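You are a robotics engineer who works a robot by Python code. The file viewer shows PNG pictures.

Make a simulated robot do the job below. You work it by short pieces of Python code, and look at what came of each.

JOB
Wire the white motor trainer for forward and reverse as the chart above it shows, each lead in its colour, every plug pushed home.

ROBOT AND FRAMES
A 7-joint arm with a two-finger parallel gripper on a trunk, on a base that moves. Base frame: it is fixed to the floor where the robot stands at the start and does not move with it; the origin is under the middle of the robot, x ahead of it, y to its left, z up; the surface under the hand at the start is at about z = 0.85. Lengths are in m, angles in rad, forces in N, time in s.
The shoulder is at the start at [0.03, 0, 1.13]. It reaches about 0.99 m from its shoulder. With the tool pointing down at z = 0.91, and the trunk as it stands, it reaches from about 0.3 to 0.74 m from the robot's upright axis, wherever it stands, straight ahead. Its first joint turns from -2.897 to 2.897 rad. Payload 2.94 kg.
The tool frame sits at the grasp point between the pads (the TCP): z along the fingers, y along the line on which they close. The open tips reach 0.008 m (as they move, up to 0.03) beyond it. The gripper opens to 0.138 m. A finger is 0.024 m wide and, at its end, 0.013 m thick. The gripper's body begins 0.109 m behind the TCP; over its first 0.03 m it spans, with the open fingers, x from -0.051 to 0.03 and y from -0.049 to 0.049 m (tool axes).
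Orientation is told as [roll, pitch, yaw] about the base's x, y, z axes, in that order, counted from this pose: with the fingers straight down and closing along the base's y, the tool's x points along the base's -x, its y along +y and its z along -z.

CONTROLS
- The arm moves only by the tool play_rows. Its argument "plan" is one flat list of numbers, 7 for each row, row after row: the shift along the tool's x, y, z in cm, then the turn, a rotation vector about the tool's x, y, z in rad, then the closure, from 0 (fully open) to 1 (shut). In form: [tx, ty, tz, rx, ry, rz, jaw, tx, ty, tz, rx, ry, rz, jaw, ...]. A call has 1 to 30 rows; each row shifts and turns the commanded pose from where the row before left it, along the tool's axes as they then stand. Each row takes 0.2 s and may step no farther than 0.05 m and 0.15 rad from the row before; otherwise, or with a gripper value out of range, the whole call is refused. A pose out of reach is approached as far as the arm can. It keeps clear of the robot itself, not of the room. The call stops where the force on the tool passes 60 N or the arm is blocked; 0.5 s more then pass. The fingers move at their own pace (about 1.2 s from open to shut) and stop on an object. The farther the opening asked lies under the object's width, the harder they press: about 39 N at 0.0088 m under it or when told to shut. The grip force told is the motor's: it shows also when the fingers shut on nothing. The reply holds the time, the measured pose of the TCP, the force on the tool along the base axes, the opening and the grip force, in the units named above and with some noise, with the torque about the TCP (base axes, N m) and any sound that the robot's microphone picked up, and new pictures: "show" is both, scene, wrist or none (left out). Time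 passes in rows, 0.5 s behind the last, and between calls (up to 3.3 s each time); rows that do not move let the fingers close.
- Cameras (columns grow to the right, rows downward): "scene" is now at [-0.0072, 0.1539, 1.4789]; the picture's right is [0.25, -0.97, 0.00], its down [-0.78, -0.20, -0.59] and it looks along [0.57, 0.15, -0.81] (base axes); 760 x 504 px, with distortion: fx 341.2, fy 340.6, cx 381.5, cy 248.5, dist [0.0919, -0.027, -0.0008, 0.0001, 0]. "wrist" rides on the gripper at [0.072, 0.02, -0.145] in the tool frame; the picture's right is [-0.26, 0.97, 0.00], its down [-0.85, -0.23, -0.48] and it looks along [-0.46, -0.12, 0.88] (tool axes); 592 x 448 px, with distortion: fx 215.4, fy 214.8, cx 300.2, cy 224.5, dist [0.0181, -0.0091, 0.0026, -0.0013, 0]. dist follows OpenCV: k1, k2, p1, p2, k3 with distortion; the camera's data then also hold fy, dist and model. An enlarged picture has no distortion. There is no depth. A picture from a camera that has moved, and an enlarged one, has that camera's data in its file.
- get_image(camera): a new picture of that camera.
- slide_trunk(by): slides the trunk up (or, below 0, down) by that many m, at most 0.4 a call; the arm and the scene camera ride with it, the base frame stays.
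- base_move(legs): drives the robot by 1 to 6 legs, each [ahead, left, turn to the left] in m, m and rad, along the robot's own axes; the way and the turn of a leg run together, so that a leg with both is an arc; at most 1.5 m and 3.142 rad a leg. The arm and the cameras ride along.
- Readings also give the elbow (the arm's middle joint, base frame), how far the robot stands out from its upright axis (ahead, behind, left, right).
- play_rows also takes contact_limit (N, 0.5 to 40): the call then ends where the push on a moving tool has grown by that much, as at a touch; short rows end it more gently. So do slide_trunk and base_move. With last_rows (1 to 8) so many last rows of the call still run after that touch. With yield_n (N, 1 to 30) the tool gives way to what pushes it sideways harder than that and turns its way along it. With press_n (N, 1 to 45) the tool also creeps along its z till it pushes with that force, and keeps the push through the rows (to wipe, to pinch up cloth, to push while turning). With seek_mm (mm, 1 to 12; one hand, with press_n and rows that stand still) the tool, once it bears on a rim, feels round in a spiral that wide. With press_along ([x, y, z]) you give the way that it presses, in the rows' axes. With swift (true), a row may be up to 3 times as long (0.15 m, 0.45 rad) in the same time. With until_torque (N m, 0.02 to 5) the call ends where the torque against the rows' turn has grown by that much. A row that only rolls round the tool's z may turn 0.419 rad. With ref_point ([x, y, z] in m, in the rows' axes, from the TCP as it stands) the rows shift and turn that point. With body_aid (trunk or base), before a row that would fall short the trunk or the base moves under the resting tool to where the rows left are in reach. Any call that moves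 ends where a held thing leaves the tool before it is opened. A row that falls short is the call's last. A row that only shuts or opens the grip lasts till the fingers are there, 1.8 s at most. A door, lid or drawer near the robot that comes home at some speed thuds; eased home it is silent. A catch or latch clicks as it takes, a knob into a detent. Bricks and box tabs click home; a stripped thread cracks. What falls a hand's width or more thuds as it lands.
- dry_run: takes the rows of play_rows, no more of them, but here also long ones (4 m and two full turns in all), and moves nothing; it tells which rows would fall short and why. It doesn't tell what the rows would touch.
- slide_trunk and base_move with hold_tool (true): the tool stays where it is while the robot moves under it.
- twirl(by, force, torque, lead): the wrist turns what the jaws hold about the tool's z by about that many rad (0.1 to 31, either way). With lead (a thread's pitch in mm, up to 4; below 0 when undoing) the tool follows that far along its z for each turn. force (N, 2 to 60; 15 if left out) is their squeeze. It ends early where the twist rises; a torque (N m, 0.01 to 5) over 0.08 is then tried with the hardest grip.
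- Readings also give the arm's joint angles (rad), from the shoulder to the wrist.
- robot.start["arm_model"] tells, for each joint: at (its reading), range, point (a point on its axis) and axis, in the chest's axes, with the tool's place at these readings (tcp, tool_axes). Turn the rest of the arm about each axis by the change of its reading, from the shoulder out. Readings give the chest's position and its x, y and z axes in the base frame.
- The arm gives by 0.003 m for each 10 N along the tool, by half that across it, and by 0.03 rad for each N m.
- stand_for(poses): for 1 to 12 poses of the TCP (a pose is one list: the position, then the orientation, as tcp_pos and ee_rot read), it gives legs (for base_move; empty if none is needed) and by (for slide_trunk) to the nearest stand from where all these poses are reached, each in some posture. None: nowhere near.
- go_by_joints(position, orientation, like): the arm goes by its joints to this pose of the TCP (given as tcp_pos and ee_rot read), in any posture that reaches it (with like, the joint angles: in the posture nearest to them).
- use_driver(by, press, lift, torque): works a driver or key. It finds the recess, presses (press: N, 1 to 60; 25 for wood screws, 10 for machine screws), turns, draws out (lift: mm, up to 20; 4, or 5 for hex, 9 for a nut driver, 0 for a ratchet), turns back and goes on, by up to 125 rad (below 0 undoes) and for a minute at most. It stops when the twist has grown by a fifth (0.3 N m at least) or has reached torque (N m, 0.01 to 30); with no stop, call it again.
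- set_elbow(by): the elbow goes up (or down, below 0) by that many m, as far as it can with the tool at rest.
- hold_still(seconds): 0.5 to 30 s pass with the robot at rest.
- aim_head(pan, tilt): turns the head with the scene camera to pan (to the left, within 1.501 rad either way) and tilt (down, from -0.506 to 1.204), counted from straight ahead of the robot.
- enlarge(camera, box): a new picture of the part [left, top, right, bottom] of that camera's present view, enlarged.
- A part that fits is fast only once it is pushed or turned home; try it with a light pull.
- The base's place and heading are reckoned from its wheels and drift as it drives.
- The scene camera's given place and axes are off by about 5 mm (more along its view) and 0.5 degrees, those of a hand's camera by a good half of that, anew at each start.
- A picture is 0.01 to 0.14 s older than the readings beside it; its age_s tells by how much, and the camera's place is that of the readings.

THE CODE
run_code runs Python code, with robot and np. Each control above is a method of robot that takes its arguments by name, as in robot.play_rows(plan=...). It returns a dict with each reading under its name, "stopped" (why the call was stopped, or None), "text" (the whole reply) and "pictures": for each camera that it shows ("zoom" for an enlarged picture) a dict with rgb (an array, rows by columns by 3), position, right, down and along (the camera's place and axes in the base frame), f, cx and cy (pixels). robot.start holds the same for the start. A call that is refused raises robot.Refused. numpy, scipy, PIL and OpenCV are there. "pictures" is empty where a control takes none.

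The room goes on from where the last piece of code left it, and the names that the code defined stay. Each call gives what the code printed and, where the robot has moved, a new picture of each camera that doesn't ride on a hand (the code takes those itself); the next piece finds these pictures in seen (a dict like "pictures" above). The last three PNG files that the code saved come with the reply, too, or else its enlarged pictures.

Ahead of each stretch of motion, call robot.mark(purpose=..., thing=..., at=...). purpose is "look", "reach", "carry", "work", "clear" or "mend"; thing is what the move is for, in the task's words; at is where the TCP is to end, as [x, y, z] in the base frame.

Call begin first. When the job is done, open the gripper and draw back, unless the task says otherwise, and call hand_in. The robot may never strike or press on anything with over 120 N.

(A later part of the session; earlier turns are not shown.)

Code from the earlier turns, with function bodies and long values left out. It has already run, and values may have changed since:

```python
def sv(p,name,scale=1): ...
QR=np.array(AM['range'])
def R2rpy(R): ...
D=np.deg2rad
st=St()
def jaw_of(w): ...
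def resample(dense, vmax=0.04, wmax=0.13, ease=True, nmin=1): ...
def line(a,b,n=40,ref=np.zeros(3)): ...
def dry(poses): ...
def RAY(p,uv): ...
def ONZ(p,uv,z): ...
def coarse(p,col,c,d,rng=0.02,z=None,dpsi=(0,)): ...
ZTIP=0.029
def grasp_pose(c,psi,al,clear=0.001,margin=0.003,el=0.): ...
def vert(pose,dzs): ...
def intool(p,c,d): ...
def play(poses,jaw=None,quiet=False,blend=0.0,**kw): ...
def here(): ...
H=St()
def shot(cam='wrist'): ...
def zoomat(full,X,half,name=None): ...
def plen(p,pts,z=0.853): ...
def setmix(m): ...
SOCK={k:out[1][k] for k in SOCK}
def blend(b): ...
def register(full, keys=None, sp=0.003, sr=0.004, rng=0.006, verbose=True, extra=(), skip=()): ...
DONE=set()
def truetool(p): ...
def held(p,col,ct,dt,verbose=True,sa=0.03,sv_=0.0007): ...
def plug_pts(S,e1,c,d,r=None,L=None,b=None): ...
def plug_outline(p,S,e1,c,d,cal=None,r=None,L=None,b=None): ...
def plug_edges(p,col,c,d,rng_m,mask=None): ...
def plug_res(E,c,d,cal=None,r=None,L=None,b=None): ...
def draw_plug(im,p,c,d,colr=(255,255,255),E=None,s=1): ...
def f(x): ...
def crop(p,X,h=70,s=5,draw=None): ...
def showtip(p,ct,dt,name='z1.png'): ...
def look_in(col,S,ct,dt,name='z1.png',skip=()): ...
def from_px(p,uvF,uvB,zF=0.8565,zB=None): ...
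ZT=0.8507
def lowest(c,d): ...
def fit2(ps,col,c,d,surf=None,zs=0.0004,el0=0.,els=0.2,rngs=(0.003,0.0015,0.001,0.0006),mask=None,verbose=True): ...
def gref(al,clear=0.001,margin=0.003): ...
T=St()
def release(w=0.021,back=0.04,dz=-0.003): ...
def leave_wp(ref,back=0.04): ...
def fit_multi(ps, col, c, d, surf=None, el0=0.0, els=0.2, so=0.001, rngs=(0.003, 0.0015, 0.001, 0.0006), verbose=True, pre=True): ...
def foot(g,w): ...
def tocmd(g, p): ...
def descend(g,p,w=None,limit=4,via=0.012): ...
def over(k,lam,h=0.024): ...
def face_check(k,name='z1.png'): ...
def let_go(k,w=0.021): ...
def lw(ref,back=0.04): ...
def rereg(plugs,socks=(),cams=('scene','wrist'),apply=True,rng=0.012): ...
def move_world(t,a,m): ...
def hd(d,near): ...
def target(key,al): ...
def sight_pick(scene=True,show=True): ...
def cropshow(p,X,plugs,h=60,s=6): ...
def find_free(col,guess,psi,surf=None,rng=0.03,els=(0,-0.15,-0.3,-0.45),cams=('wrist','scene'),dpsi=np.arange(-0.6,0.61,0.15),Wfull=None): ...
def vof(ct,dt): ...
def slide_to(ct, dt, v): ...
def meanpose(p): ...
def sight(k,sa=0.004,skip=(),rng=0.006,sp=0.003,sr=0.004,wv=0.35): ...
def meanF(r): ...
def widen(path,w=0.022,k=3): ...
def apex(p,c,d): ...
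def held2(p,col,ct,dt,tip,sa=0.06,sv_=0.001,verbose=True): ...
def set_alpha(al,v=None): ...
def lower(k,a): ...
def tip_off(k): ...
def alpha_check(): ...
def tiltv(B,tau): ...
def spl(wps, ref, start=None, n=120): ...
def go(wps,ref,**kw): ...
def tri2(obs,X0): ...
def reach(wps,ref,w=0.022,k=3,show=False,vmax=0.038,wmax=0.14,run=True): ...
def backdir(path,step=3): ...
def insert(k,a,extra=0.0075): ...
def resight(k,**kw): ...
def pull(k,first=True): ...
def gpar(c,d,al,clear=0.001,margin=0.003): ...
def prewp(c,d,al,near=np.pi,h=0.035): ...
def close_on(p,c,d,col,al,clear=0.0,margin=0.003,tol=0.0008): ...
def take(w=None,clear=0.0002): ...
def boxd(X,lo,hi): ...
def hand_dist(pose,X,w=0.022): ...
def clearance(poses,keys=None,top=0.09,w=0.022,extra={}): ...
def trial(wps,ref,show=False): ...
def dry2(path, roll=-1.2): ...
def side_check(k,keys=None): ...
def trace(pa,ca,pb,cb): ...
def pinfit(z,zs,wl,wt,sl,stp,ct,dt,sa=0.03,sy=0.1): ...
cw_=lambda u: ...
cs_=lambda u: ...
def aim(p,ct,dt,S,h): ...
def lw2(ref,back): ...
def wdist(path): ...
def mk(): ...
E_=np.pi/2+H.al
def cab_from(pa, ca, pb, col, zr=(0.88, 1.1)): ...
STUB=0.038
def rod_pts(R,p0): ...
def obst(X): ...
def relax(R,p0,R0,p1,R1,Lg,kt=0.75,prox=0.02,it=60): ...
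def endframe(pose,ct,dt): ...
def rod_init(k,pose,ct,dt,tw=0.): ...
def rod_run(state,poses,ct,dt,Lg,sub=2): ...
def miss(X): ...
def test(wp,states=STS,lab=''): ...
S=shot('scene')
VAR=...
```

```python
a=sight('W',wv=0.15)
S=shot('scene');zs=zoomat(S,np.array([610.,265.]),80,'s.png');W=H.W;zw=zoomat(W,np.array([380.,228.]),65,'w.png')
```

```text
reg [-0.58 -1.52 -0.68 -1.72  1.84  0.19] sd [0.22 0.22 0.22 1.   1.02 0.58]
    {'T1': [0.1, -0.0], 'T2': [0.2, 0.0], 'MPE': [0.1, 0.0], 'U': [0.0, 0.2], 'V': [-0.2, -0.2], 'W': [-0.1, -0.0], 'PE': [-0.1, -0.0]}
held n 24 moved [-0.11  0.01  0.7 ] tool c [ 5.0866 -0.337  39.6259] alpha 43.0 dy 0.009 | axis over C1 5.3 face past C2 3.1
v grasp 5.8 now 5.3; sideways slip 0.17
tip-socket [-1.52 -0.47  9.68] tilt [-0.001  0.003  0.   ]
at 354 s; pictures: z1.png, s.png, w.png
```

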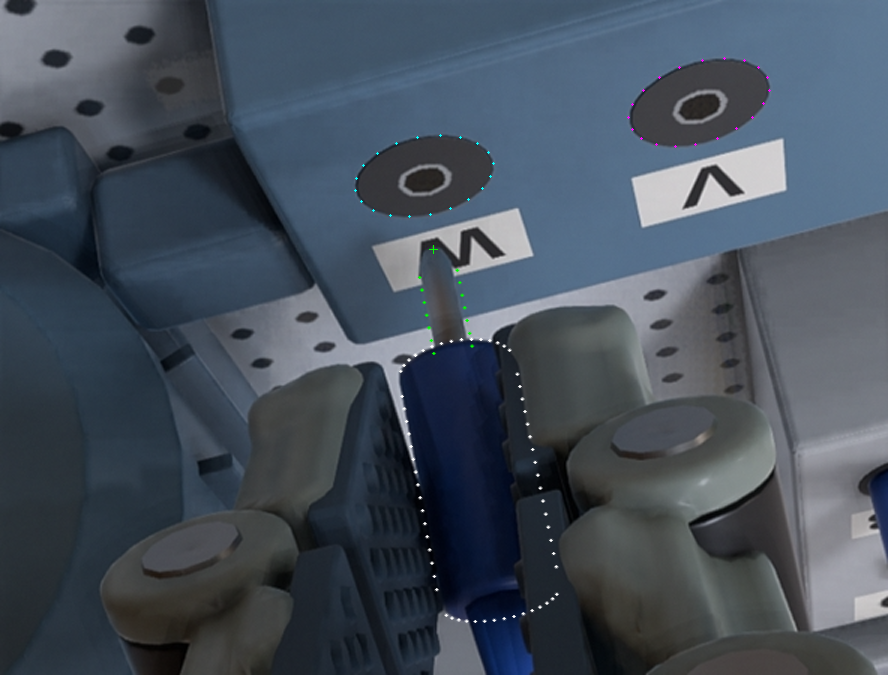

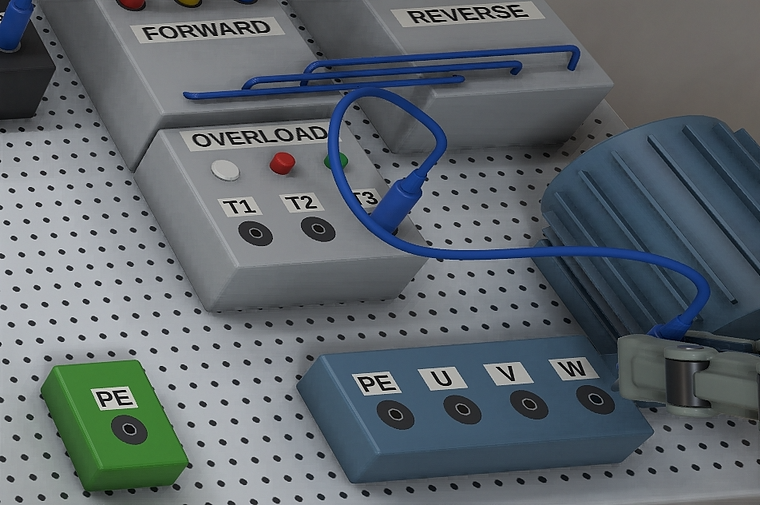

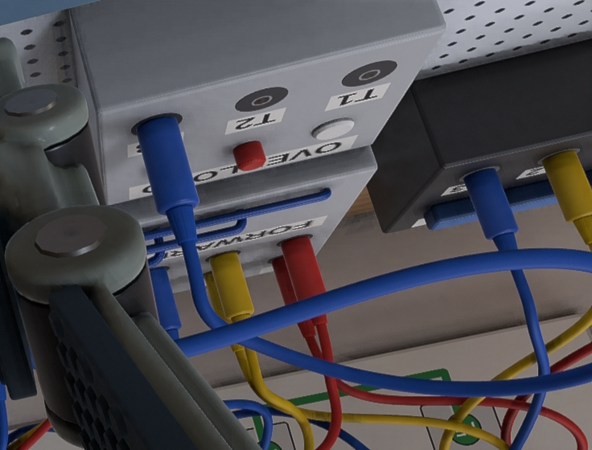

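```python
zw=zoomat(W,np.array([400.,235.]),85,'w.png')
ca=[(440,150),(432,120),(400,100),(365,92),(340,110),(334,150),(350,195),(385,238),(440,254),(520,254),(590,252)]
cab_from(zs,ca,zw,'b',(0.93,1.05))
```

```text
(440, 150) [[0.468, -0.183, 0.942], [0.46, -0.175, 0.951], [0.447, -0.162, 0.965], [0.426, -0.14, 0.989], [0.413, -0.127, 1.003]]
(432, 120) [[0.48, -0.181, 0.949], [0.466, -0.167, 0.964], [0.463, -0.165, 0.967], [0.461, -0.163, 0.969], [0.45, -0.152, 0.981], [0.426, -0.127, 1.007]]
(400, 100) [[0.499, -0.179, 0.942], [0.488, -0.169, 0.953], [0.48, -0.16, 0.962], [0.464, -0.146, 0.978], [0.438, -0.12, 1.006]]
(365, 92) [[0.514, -0.174, 0.931], [0.505, -0.166, 0.941], [0.488, -0.15, 0.958], [0.46, -0.124, 0.988], [0.446, -0.112, 1.002]]
(340, 110) [[0.477, -0.135, 0.958], [0.445, -0.105, 0.993]]
(334, 150) [[0.452, -0.121, 0.96], [0.437, -0.107, 0.977], [0.424, -0.095, 0.991]]
(350, 195) [[0.448, -0.138, 0.934], [0.42, -0.111, 0.967], [0.407, -0.098, 0.983], [0.405, -0.096, 0.985]]
(385, 238) [[0.407, -0.126, 0.955], [0.403, -0.122, 0.96]]
(440, 254) [[0.406, -0.153, 0.946], [0.384, -0.129, 0.973], [0.374, -0.118, 0.986]]
(520, 254) [[0.404, -0.185, 0.948], [0.401, -0.181, 0.952], [0.384, -0.161, 0.973], [0.368, -0.142, 0.994], [0.365, -0.139, 0.997]]
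(590, 252) [[0.39, -0.196, 0.967], [0.383, -0.187, 0.976], [0.381, -0.185, 0.978], [0.38, -0.183, 0.98], [0.373, -0.175, 0.988], [0.358, -0.156, 1.007]]
at 354 s; pictures: w.png
```

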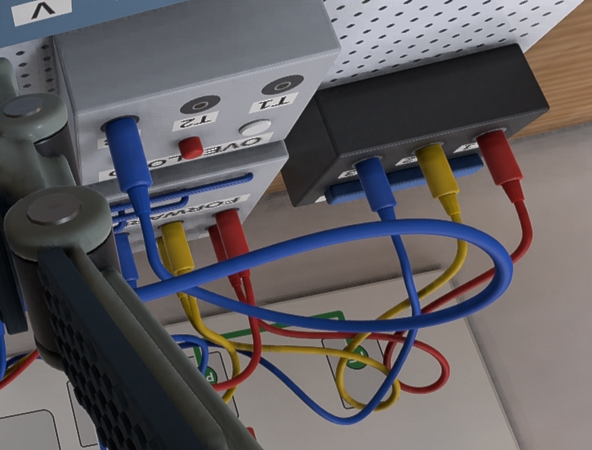

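```python
H.ct=H.c2.copy();H.dt=H.d2.copy();lower('W',a);a=resight('W')
```

```text
t 355.0 stop: None | p [0.346, -0.2339, 0.9379] rpy [0.003, -0.748, 0.085] F [-0.5, -0.1, 0.7] M [0.0, -0.01, 0.01] w 0.0117 gf 38.4 q [2.185, 1.604, 1.613, 1.937, -1.299, 0.923, -0.429]
   > joints allow a turn about the tool's z of: [5.236, -2.618]
   err [-2.8  0.5 -1.9] [ 0.0028  0.0003 -0.0002]
reg [-1.73 -1.34 -1.37 -2.7   0.47 -0.23] sd [0.21 0.21 0.21 0.97 0.98 0.55]
    {'T1': [0.1, -0.0], 'T2': [0.2, 0.0], 'MPE': [0.1, -0.2], 'U': [0.1, -0.1], 'V': [-0.2, -0.0], 'W': [-0.0, 0.1], 'PE': [-0.1, 0.1]}
tip-socket [-0.56  0.31  2.77] tilt [-0.003  0.001  0.   ]
at 355 s; pictures: scene, z1.png
```

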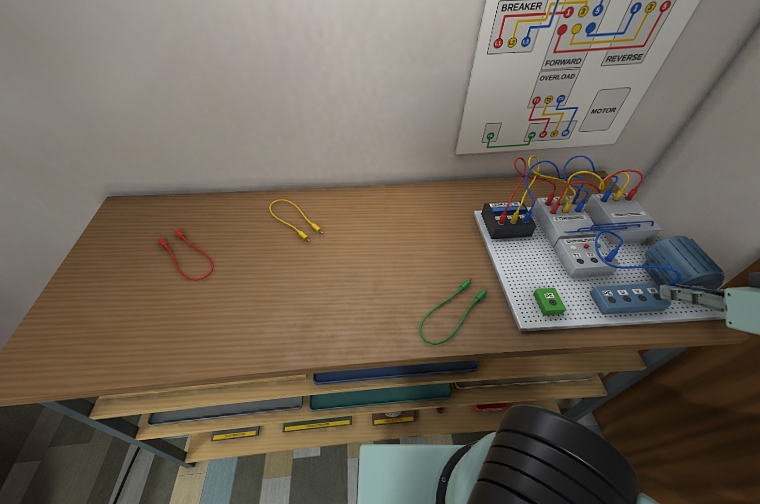

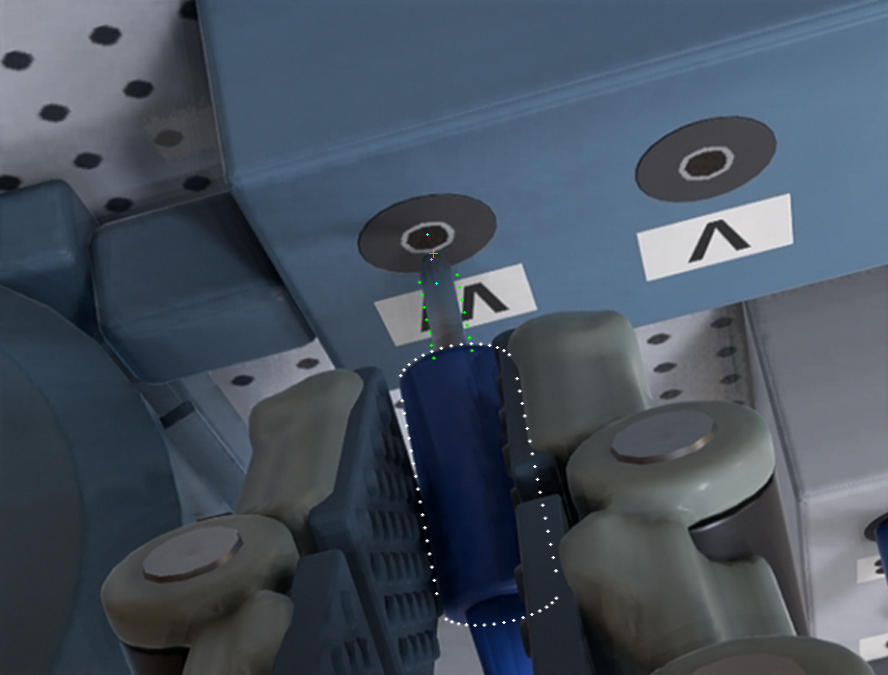

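```python
ok=insert('W',a);print(ok,H.snap)
if H.snap: print(pull('W'))
S=shot('scene');zs=zoomat(S,np.array([610.,265.]),80,'s.png');zw=zoomat(H.W,np.array([400.,250.]),85,'w.png')
```

```text
t 356.6 stop: stopped in row 5: the force on the tool changed by as much as was asked; the commanded pose now lies on the row's line, as far along as the tool got | p [0.3491, -0.2349, 0.9341] rpy [0.005, -0.747, 0.085] F [-2.4, 1.6, 1.1] M [0.08, 0.04, 0.06] w 0.0117 gf 38.1 q [2.176, 1.604, 1.611, 1.93, -1.299, 0.923, -0.429]
   > joints allow a turn about the tool's z of: [5.236, -2.618]
   > stopped in row 5: the force on the tool changed by as much as was asked; the commanded pose now lies on the row's line, as far along as the tool got
   err [0. 0. 0.] [0. 0. 0.]
held n 24 moved [-0.21  0.06  0.71] tool c [ 5.0482 -0.228  39.8415] alpha 42.4 dy 0.027 | axis over C1 5.3 face past C2 3.3
face-socket [ 2.23 -0.14 11.37]
False False
at 357 s; pictures: scene, z1.png, s.png, w.png
```

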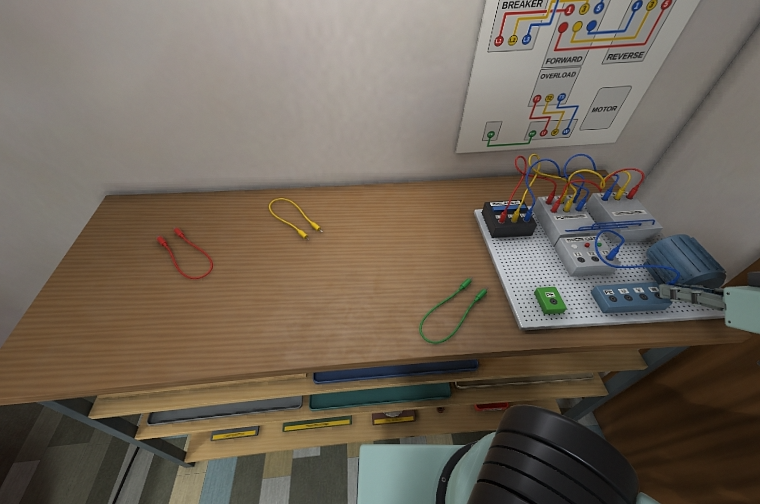

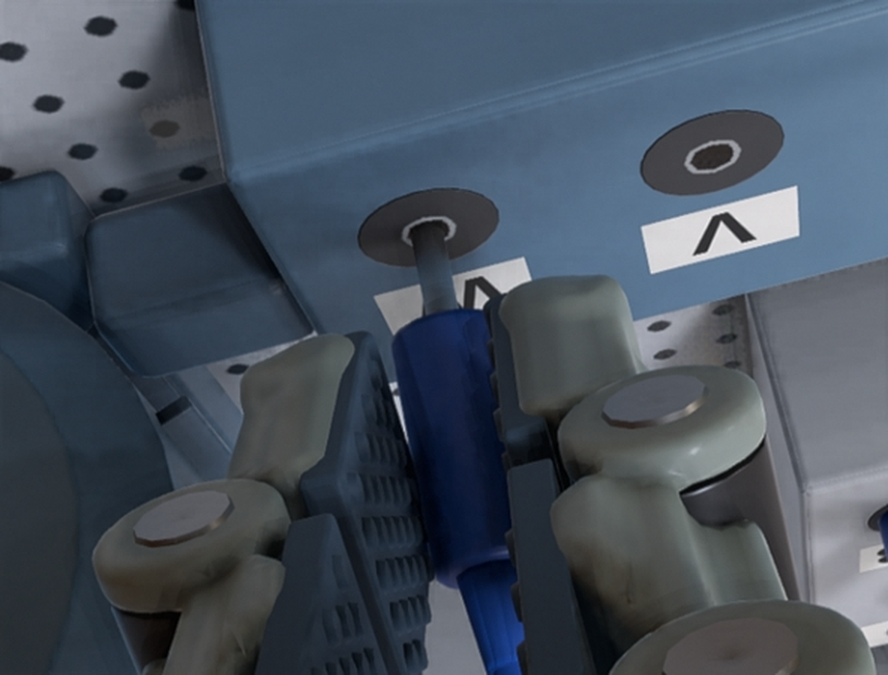

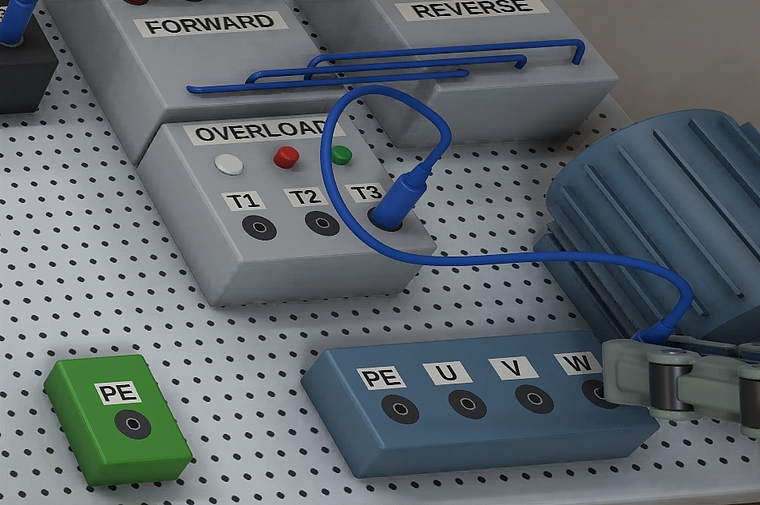

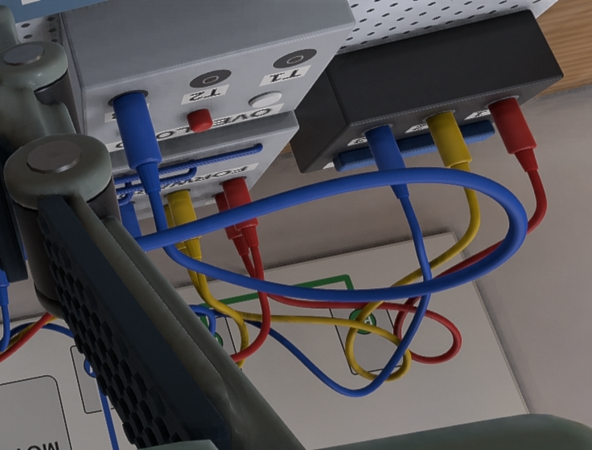

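```python
def push_on(k,depth,corr=(0,0),extra=0.0075):
    H.snap=False;tot=depth+extra;fw=st.cR[:,2].copy();fw[2]=0;fw/=np.linalg.norm(fw);b=here()
    path=[(b[0]+np.array([corr[0],corr[1],-t])+fw*max(0,t-0.008)*0.1,b[1]) for t in np.linspace(0,tot,8)[1:]]
    r=play(path,contact_limit=26);H.snap='snap' in r['text'];H.F=np.array(r['ft_force'])
    e=face_check(k);H.e=e;return H.snap and e[2]<0.9
print(push_on('W',0.0114,(-0.0013,0.0006)))
if H.snap: print(pull('W'))
```

```text
t 358.4 stop: None | p [0.3474, -0.2349, 0.9215] rpy [-0.005, -0.763, 0.091] F [-2.8, -0.2, 14.4] M [0.07, -0.24, 0.01] w 0.0117 gf 38.4 q [2.189, 1.625, 1.581, 1.939, -1.318, 0.888, -0.445]
   > joints allow a turn about the tool's z of: [5.236, -2.618]
   > heard: snap
   err [-1.5 -0.7  6.3] [-0.0058 -0.0166 -0.0009]
held n 24 moved [-0.03  0.24  0.39] tool c [ 5.229  -0.0445 39.5272] alpha 42.7 dy 0.036 | axis over C1 5.5 face past C2 3.1
face-socket [ 1.23  0.31 -0.58]
True
t 359.2 stop: None | p [0.3502, -0.2347, 0.9223] rpy [0.004, -0.739, 0.084] F [-3.3, -0.1, -7.9] M [0.0, 0.19, 0.0] w 0.0117 gf 39.0 q [2.175, 1.602, 1.583, 1.934, -1.309, 0.904, -0.429]
   > mean force: [-2.65, -0.13, -6.75]
   > joints allow a turn about the tool's z of: [5.236, -2.618]
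   err [ 1.3 -0.5 -3.2] [-0.0014  0.0079 -0.0017]
held n 24 moved [-0.07  0.21  0.51] tool c [ 5.1859 -0.0723 39.6447] alpha 42.7 dy 0.040 | axis over C1 5.4 face past C2 3.2
face-socket [ 1.56  0.28 -0.5 ]
(np.True_, array([-2.65, -0.13, -6.75]))
at 359 s; pictures: scene, z1.png
```

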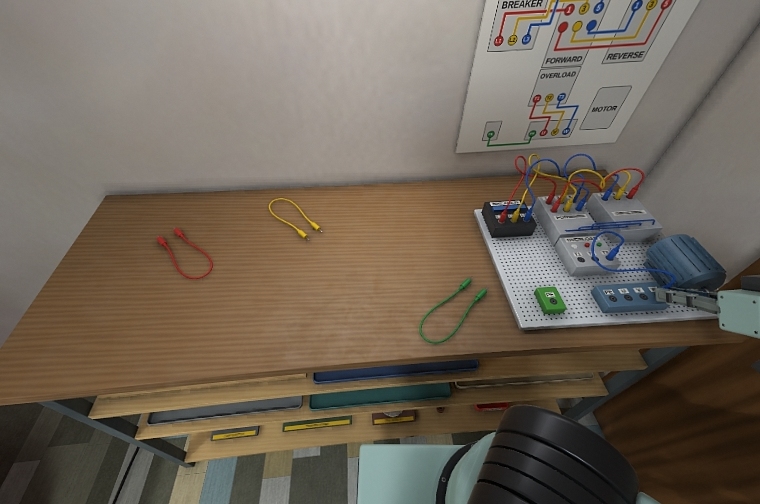

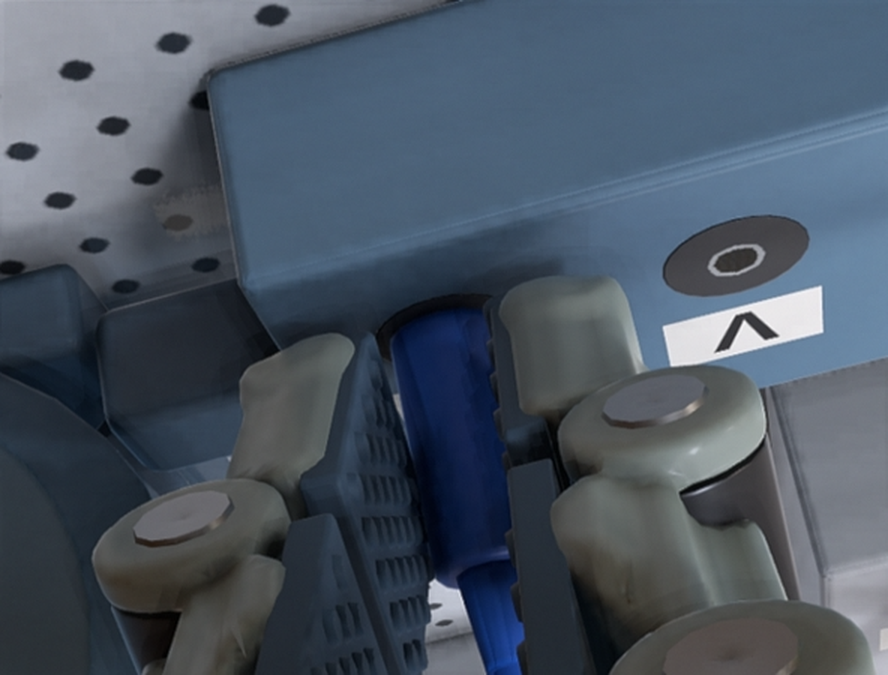

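```python
r=robot.dry_run(plan=[0,0,0,0,0,0,st.jaw]);print(r['text'])
for al in (48,52,56):
    ref=target('Ya2',al);g=gpar(T.c,T.d,T.al,0.0003)
    ps=[list(map(float,np.r_[g[0]+[0,0,h],R2rpy(g[1])])) for h in (0,0.04)]
    r=robot.stand_for(poses=ps);print(al,r['text'],'wrist',np.round(g[0]-g[1][:,2]*0.285,3))
print(st.r['text'])
```

```text
every row is in reach
48 legs: None
by: None wrist [0.727 0.661 1.092]
52 legs: None
by: None wrist [0.715 0.649 1.105]
56 legs: None
by: None wrist [0.703 0.638 1.117]
clock: 359.2
tcp_pos: [0.3502, -0.2347, 0.9223]
ee_rot: [0.004, -0.739, 0.084]
ft_force: [-3.3, -0.1, -7.9]
mean force: [-2.65, -0.13, -6.75]
moment: [0.0, 0.19, 0.0]
grip_width: 0.0117
grasp_force: 39.0
joint angles: [2.175, 1.602, 1.583, 1.934, -1.309, 0.904, -0.429]
elbow: [-0.1648, -0.1314, 1.1138]
joints allow a turn about the tool's z of: [5.236, -2.618]
trunk travel left (down, up): [-0.348, 0.106]
robot x, y, heading: [-0.0152, 0.1852, -0.002]
stands out: [0.397, 0.283, 0.283, 0.481]
chest position: [-0.0185, 0.1826, 1.1283]
chest axes: [[1.0, -0.0035, -0.0001], [0.0035, 1.0, 0.0005], [0.0001, -0.0005, 1.0]]
head pan, tilt: [0.0, 0.85]
at 359 s; pictures: scene
```

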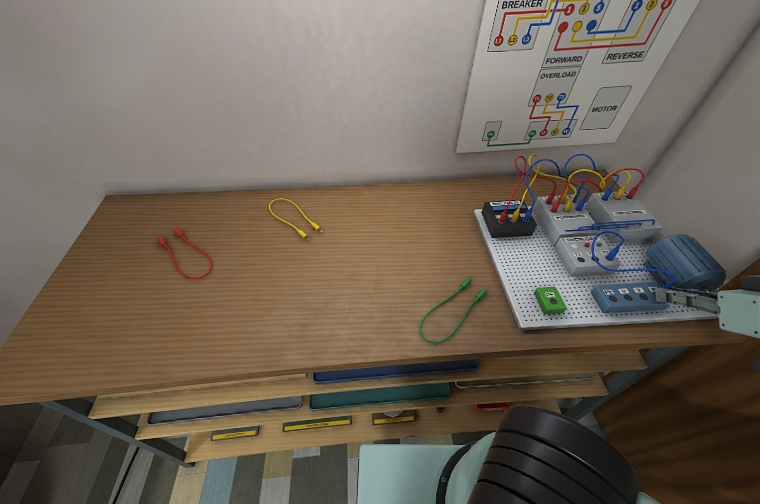

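```python
S=shot('scene')
for u in ((107,196),(280,189),(455,181),(2,405),(250,385),(500,362),(750,339)): print(u,np.round(ONZ(S,np.array(u,float),ZT),3))
print(QR)
zs=zoomat(S,np.array([295.,222.]),63,'s.png')
for u in ((273,201),(290,202),(270,210)): print(np.round(ONZ(S,np.array(u,float),ZT),3))
```

```text
(107, 196) [0.723 1.061 0.851]
(280, 189) [0.761 0.609 0.851]
(455, 181) [0.796 0.099 0.851]
(2, 405) [0.184 0.956 0.851]
(250, 385) [0.206 0.555 0.851]
(500, 362) [0.245 0.095 0.851]
(750, 339) [ 0.299 -0.382  0.851]
[[-2.8623  2.8623]
 [-1.4661  2.0595]
 [-2.5656  2.5656]
 [ 0.0349  2.5656]
 [-2.8623  2.8623]
 [-2.0071  2.0071]
 [-3.002   3.002 ]]
[0.708 0.618 0.851]
[0.704 0.571 0.851]
[0.671 0.619 0.851]
at 359 s; pictures: s.png
```

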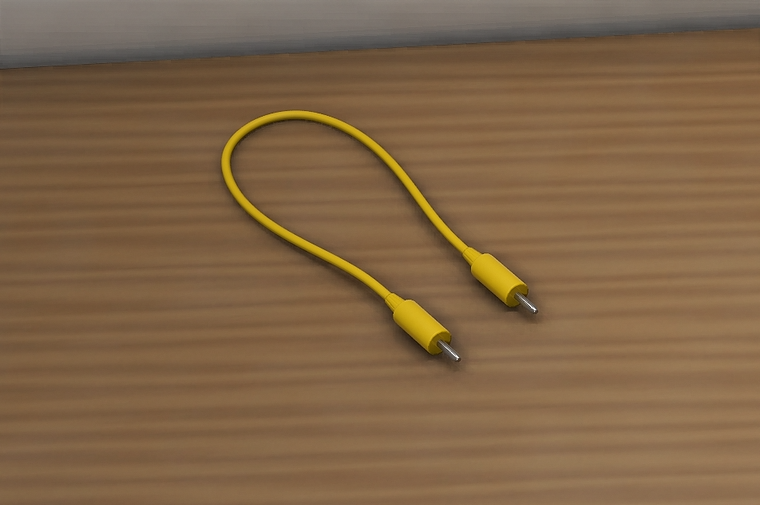

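```python
ref=target('Ya2',90);T.yaw=0.;T.roll=0.
def mk(): return [lw(ref,0.05),[0.325,-0.185,1.02,D(190),D(120)],[0.40,0.10,1.04,D(205),D(101)],[0.535,0.44,0.955,D(221),D(91)],prewp(T.c,T.d,T.al,D(220))]
print(np.round(mk()[0],3))
p=resample(spl(mk(),ref),vmax=0.042,wmax=0.147);print(len(p),wdist(p));clearance(p[3:],keys=list(DONE)+['W'],top=0.1)
if dry(p)['text'].startswith('every'):
    let_go('W',0.019)
    robot.mark(purpose='reach',thing='last yellow lead plug, to turn it out from the wall',at=list(p[-1][0]-[0,0,0.035]))
    r=reach(mk(),ref,wmax=0.147,k=3,vmax=0.042)
```

```text
[ 0.32  -0.237  0.935  3.23   2.318]
24 [0.46 0.45 0.46 0.46 0.45 0.44 0.43 0.42 0.42 0.41 0.42 0.42 0.43 0.45 0.46 0.48 0.5  0.53 0.55 0.58 0.61 0.63 0.65 0.66]
clear {}
dry: every row is in reach
rows 24
dry: every row is in reach
t 365.1 stop: None | p [0.5786, 0.516, 0.9104] rpy [-0.003, 0.011, 0.761] F [0.0, 0.3, -0.4] M [0.0, -0.01, -0.02] w 0.0217 gf 0.0 q [-0.115, 1.269, 1.129, 0.956, -1.065, 1.419, 0.195]
   > joints allow a turn about the tool's z of: [2.967, -3.142]
   err [ 2.  -1.2 -4.5] [-0.0079  0.0039 -0.0014]
at 365 s; pictures: scene
```

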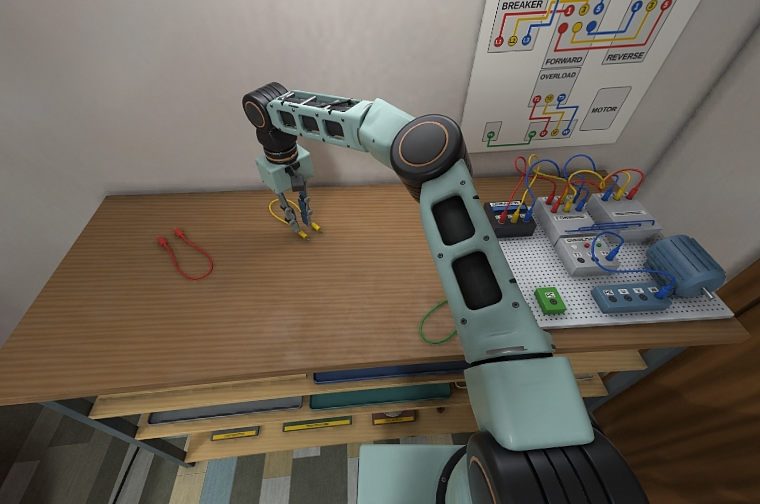

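```python
sight_pick(scene=False);print(T.c1,T.d1)
S=shot('scene');zs=zoomat(S,np.array([610.,265.]),80,'s.png')
```

```text
coarse [1.  1.7 0. ] 0.85
plug [0.5662 0.5081 0.8569] psi -136.7 el 0.3 low 0.8508 [(48, 0.51)] off [[0.0, -0.0, 0.7]]
[0.5662 0.5081 0.8576] [-0.7273 -0.6863  0.005 ]
at 365 s; pictures: z1.png, w.png, s.png
```

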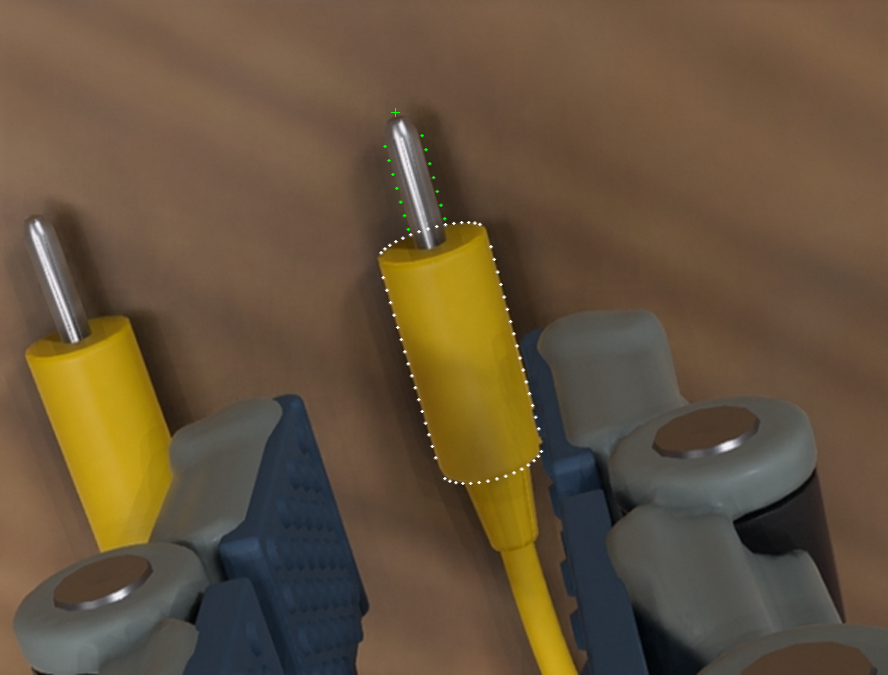

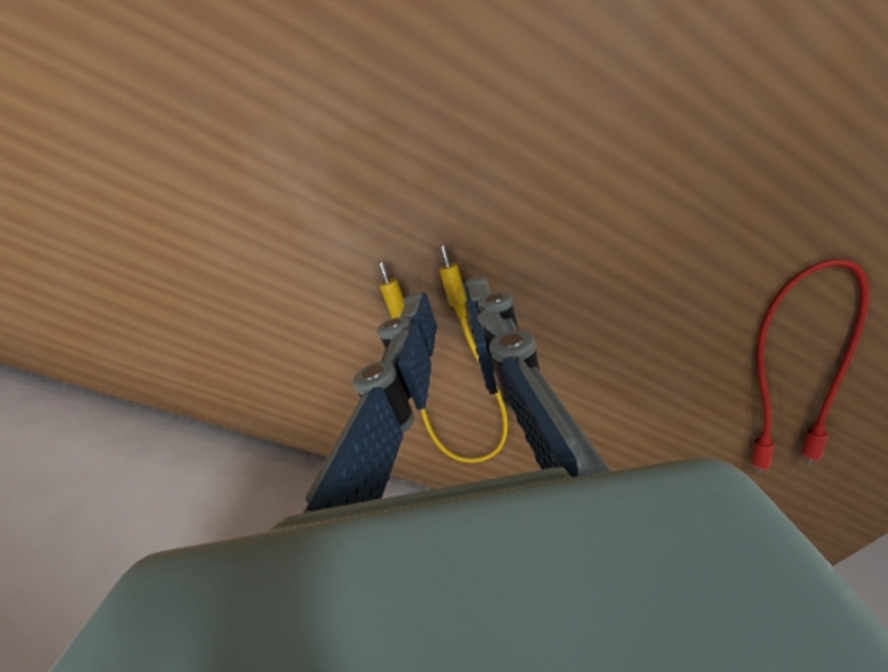

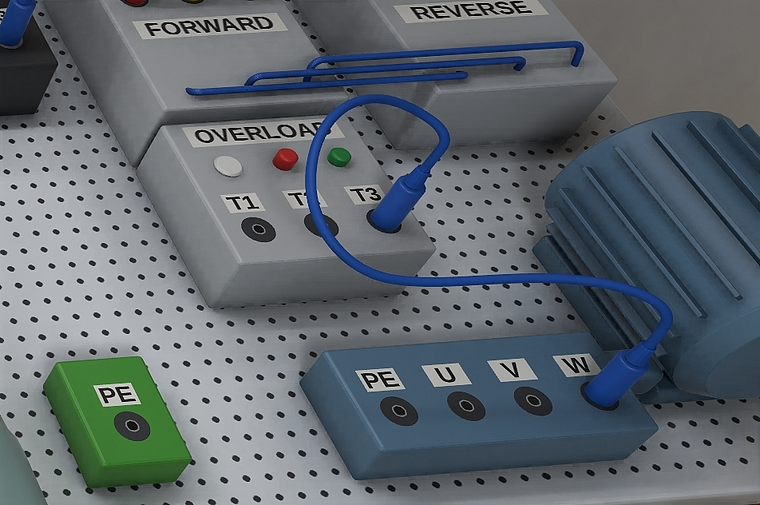

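```python
T.g=gpar(T.c1,T.d1,T.al,0.002,0.001)
robot.mark(purpose='reach',thing='last yellow lead plug, to turn it out from the wall',at=list(T.g[0]))
r=descend(T.g,T.za)
W=shot();zb=zoomat(W,T.c1-T.d1*0.008,50);c,d,sc=coarse(zb,'y',T.c1,T.d1,0.006);c2,d2=fit2([zb],'y',c,d,ZT,zs=0.0006,el0=0,els=0.002);ct,dt=intool(zb,c2,d2);print(ct,dt,sc)
if sc>0.55 and abs(ct[1])<0.003:
    r=play([here()],1.0);H.ct=ct.copy();H.ct[1]=0;H.dt=np.array([1.,0,0]);H.zpick=st.p[2]
    W=shot();zoomat(W,st.p+st.R@H.ct,50,'z1.png')
```

```text
t 367.0 stop: None | p [0.5734, 0.5165, 0.8827] rpy [0.001, 0.0, 0.76] F [-1.0, 0.8, -0.1] M [0.0, -0.01, -0.01] w 0.0217 gf 0.0 q [-0.087, 1.3, 1.134, 1.021, -1.101, 1.363, 0.234]
   > joints allow a turn about the tool's z of: [3.491, -3.142]
   err [ 1.  -0.2 -4. ] [-0.0039  0.      0.0014]
plug [0.5662 0.5086 0.8571] psi -136.4 el 0.0 low 0.8511 [(48, 0.55)]
[ 0.0126 -0.0014  0.026 ] [ 1.     -0.0012 -0.0018] 0.8118258
t 367.8 stop: None | p [0.5735, 0.5165, 0.8826] rpy [0.001, 0.0, 0.76] F [-0.6, -1.1, -0.7] M [0.02, 0.0, 0.01] w 0.012 gf 38.7 q [-0.087, 1.3, 1.134, 1.021, -1.101, 1.363, 0.234]
   > mean force: [-0.16, 0.11, -0.27]
   > joints allow a turn about the tool's z of: [3.491, -3.142]
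   err [ 1.1 -0.2 -4.1] [-0.0039  0.      0.0014]
at 368 s; pictures: scene, z1.png
```

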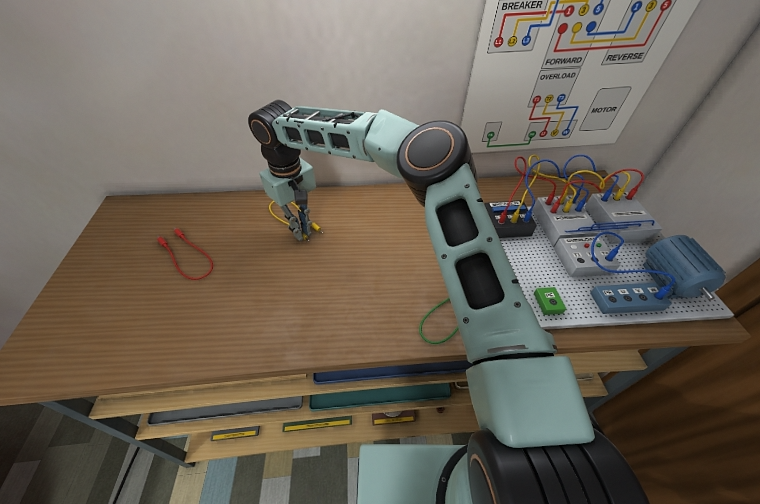

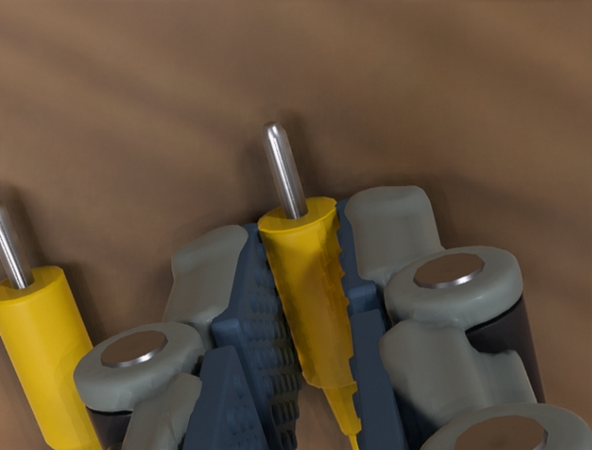

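```python
blend(0.6);z0=(st.cp+st.cR@H.ct)[2];print(z0)
wps=[[0.548,0.489,z0+0.012,D(229),D(90)],[0.508,0.42,z0+0.016,D(252),D(90)],[0.495,0.35,z0+0.014,D(279),D(90)],[0.502,0.312,z0+0.006,D(292),D(90)]]
p=resample(spl(wps,H.ct),vmax=0.028,wmax=0.13)
c=np.array([0.502,0.312,0.8567])
for hh in (275,292):
    gg=grasp_pose(c,D(hh),D(40),0.0003);print(hh,dry(p+line(p[-1],gg,6)[1:])['text'][:60])
robot.mark(purpose='carry',thing='yellow lead, drawn out so that its plug can be gripped from behind',at=list(p[-1][0]-[0,0,0.006]))
r=go(wps,H.ct,vmax=0.028,wmax=0.13)
if isinstance(r,dict):
    W=shot();dz=meanpose(W)[2]-H.zpick;print('above the pick height',dz,st.p[2]-H.zpick)
```

```text
0.8584288743752068
dry: every row is in reach
275 every row is in reach
dry: every row is in reach
292 every row is in reach
rows 11
dry: every row is in reach
t 370.5 stop: None | p [0.4939, 0.3232, 0.8905] rpy [-0.002, 0.001, 1.953] F [0.1, 0.2, -0.5] M [0.01, -0.02, 0.0] w 0.012 gf 38.7 q [0.552, 1.194, 1.33, 1.77, -1.236, 1.276, -0.833]
   > joints allow a turn about the tool's z of: [5.411, -2.094]
   err [-3.4 -0.5  0.1] [-0.0002 -0.0022 -0.0018]
above the pick height 0.008485214550170372 0.009070429100340727
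at 370 s; pictures: scene
```

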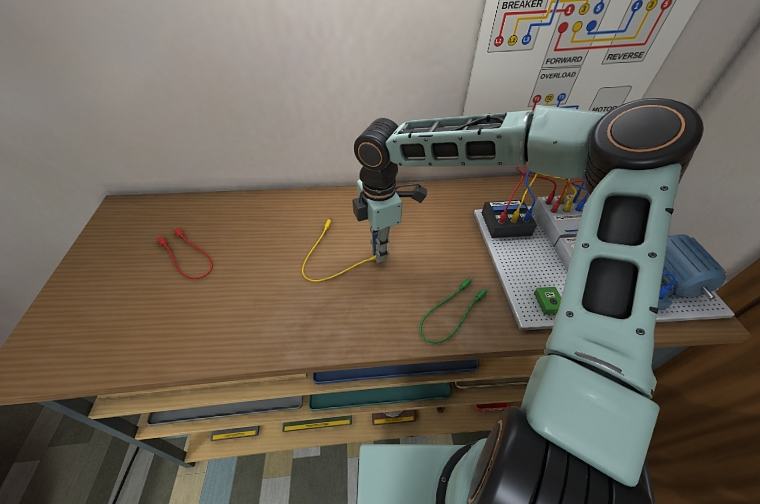

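```python
b=here();r=play([(b[0]-[0,0,x],b[1]) for x in (0.004,0.0065,0.008)],contact_limit=3)
cw=st.p+st.R@H.ct;dw=st.R@H.dt;T.c=np.array([cw[0],cw[1],ZT+0.006]);T.d=np.r_[dw[:2]/np.linalg.norm(dw[:2]),0];T.al=D(40);T.flat=True;T.views=[];ref=gref(T.al,0.0003)
robot.mark(purpose='reach',thing='yellow lead plug, gripped from behind',at=list(gpar(T.c,T.d,T.al,0.0003)[0]))
play([here()],jaw_of(0.022),quiet=True)
ps=hd(T.d,D(290));wps=[[T.c[0],T.c[1],T.c[2]+0.017,ps,D(66)],[T.c[0],T.c[1],T.c[2]+0.016,ps,D(40)]]
p=resample(spl(wps,ref),vmax=0.03,wmax=0.13);print([round(float(min((q+R@np.array([sx*0.012,0,ZTIP]))[2] for sx in(1,-1))-ZT)*1e3,1) for q,R in p])
r=go(wps,ref,vmax=0.03,wmax=0.13)
```

```text
t 371.8 stop: stopped in row 3: the force on the tool changed by as much as was asked; the commanded pose now lies on the row's line, as far along as the tool got | p [0.4963, 0.3234, 0.8837] rpy [-0.002, 0.001, 1.951] F [0.3, -0.1, 0.3] M [0.0, 0.01, 0.0] w 0.012 gf 38.3 q [0.546, 1.203, 1.316, 1.768, -1.246, 1.264, -0.829]
   > joints allow a turn about the tool's z of: [5.411, -2.094]
   > stopped in row 3: the force on the tool changed by as much as was asked; the commanded pose now lies on the row's line, as far along as the tool got
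   err [0. 0. 0.] [0. 0. 0.]
[10.2, 19.8, 25.6, 25.5, 23.1, 20.5, 17.7, 16.3]
rows 8
dry: every row is in reach
t 374.6 stop: None | p [0.4881, 0.3429, 0.8937] rpy [0.004, 0.875, 1.953] F [0.0, 0.4, 0.4] M [-0.03, 0.01, 0.0] w 0.0215 gf 0.1 q [-0.129, 1.127, 0.894, 1.634, -1.457, 1.728, -0.419]
   > joints allow a turn about the tool's z of: [3.491, -2.443]
   err [-0.7  0.6 -1.1] [-0.0031  0.0015 -0.0011]
at 375 s; pictures: scene
```

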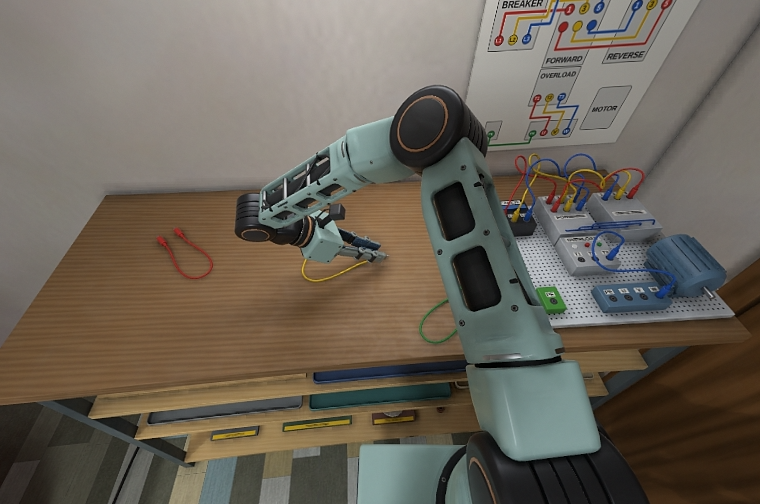

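```python
W=shot();sv(W,'w0.png',1.5);sight_pick(scene=False);print(T.c1,T.d1,np.degrees(ps))
```

```text
coarse [-1.8  1.   0. ] 0.76
plug [0.5    0.3127 0.8567] psi -70.3 el -0.4 low 0.8507 [(48, 0.25)] off [[-0.0, 0.0, 0.0]]
[0.5    0.3127 0.8567] [ 0.3374 -0.9414 -0.007 ] 291.7840658300236
at 375 s; pictures: w0.png, z1.png, w.png
```

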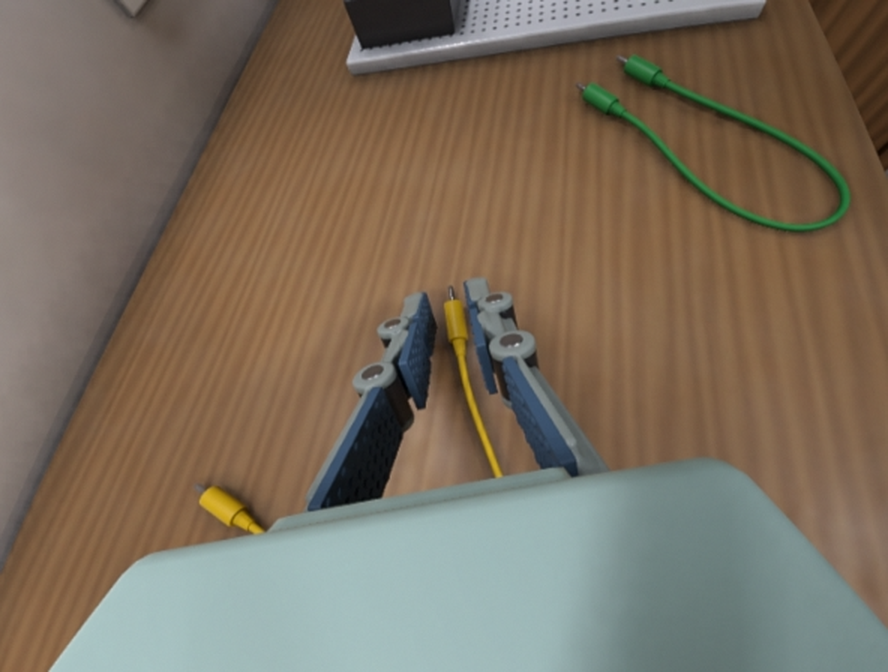

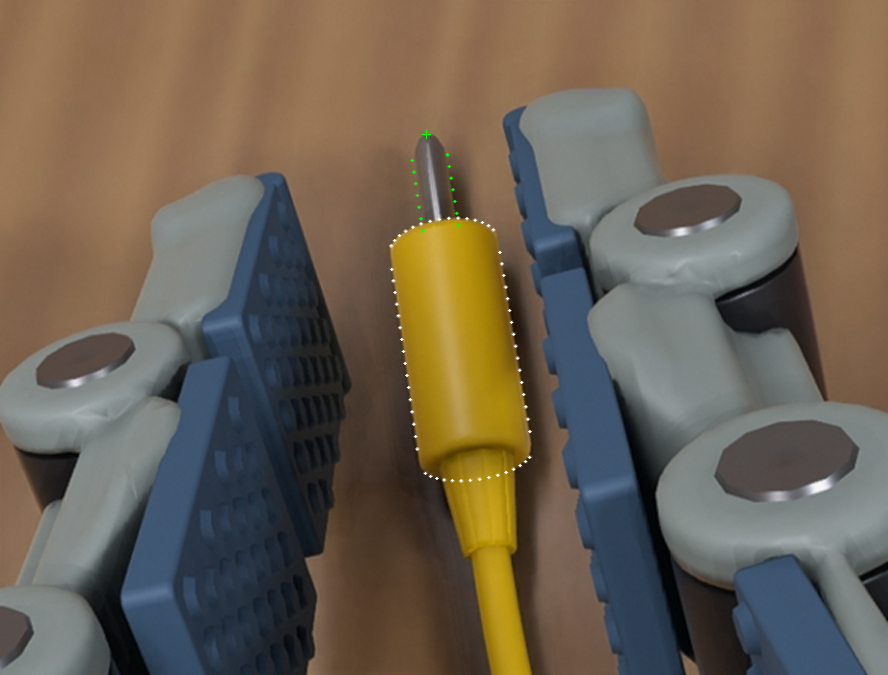

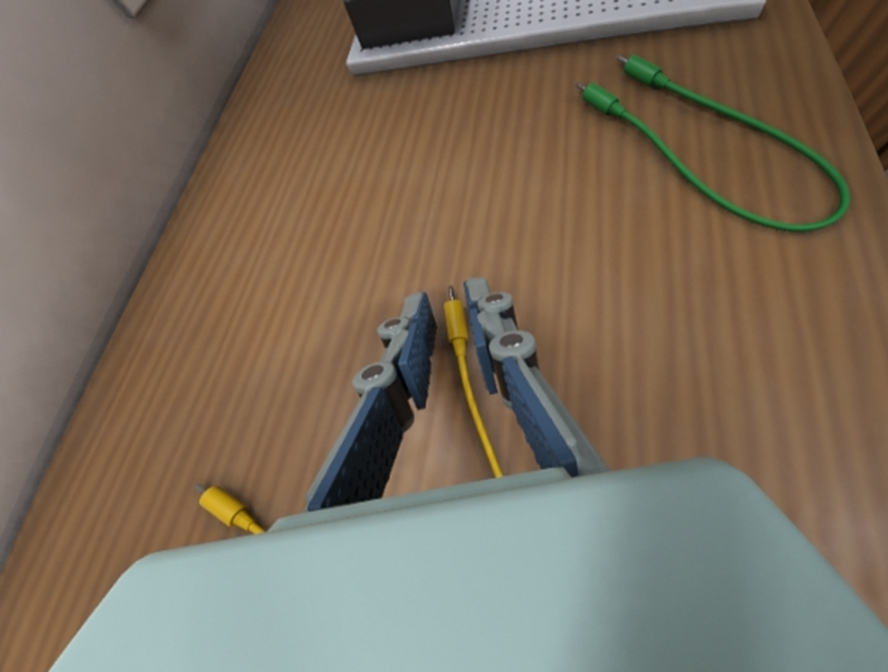

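```python
def descend(g,p,w=None,limit=4,via=0.012):
    a=tocmd(g,p);via=min(via,(st.cp[2]-a[0][2])*0.6);hi=(a[0]+np.array([0,0,via]),a[1])
    path=resample(line(here(),hi,6),vmax=0.015,ease=False)+vert(a,[via*0.55,via*0.25,0.001,0] if via>0.01 else [via*0.45,0.001,0])
    return play(path,jaw_of(w) if w else None,contact_limit=limit)
T.g=gpar(T.c1,T.d1,T.al,0.0006)
if take(clear=0.0005): alpha_check()
```

```text
t 375.6 stop: None | p [0.487, 0.3432, 0.8786] rpy [0.004, 0.87, 1.918] F [-0.3, -0.6, 1.6] M [0.0, -0.01, -0.06] w 0.0215 gf 0.0 q [-0.147, 1.161, 0.874, 1.593, -1.449, 1.728, -0.4]
   > joints allow a turn about the tool's z of: [3.491, -2.618]
   err [-3.  -0.1 -2.1] [-0.0049  0.0024  0.0003]
plug [0.5015 0.3133 0.8568] psi -70.4 el -0.4 low 0.8508 [(48, 0.35)]
tool c [ 4.4991 -0.6455 40.0568] alpha 39.7 dy 0.003 | axis over C1 5.6 face past C2 3.7
trim [ 0.9 -0.5  0.1]
t 376.4 stop: None | p [0.4878, 0.343, 0.8791] rpy [-0.001, 0.866, 1.916] F [0.5, 1.1, 0.4] M [0.01, 0.02, 0.02] w 0.0117 gf 38.7 q [-0.141, 1.157, 0.876, 1.599, -1.449, 1.721, -0.398]
   > mean force: [0.13, 0.08, -0.05]
   > joints allow a turn about the tool's z of: [3.491, -2.618]
   err [-2.2 -0.3 -1.6] [-0.0001  0.0007  0.0021]
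held n 22 moved [ 0.25 -0.11 -0.7 ] tool c [ 4.7488 -0.1103 39.3551] alpha 39.7 dy -0.006 | axis over C1 6.3 face past C2 3.3
held n 23 moved [ 0.03  0.   -0.04] tool c [ 4.7822 -0.1066 39.3116] alpha 39.7 dy -0.007 | axis over C1 6.3 face past C2 3.3
v by size 6.3 by height 5.6 -> 5.8
apex 14.0 grad 0.75 alpha 39.7 -> 40.2
at 376 s; pictures: scene, z1.png
```

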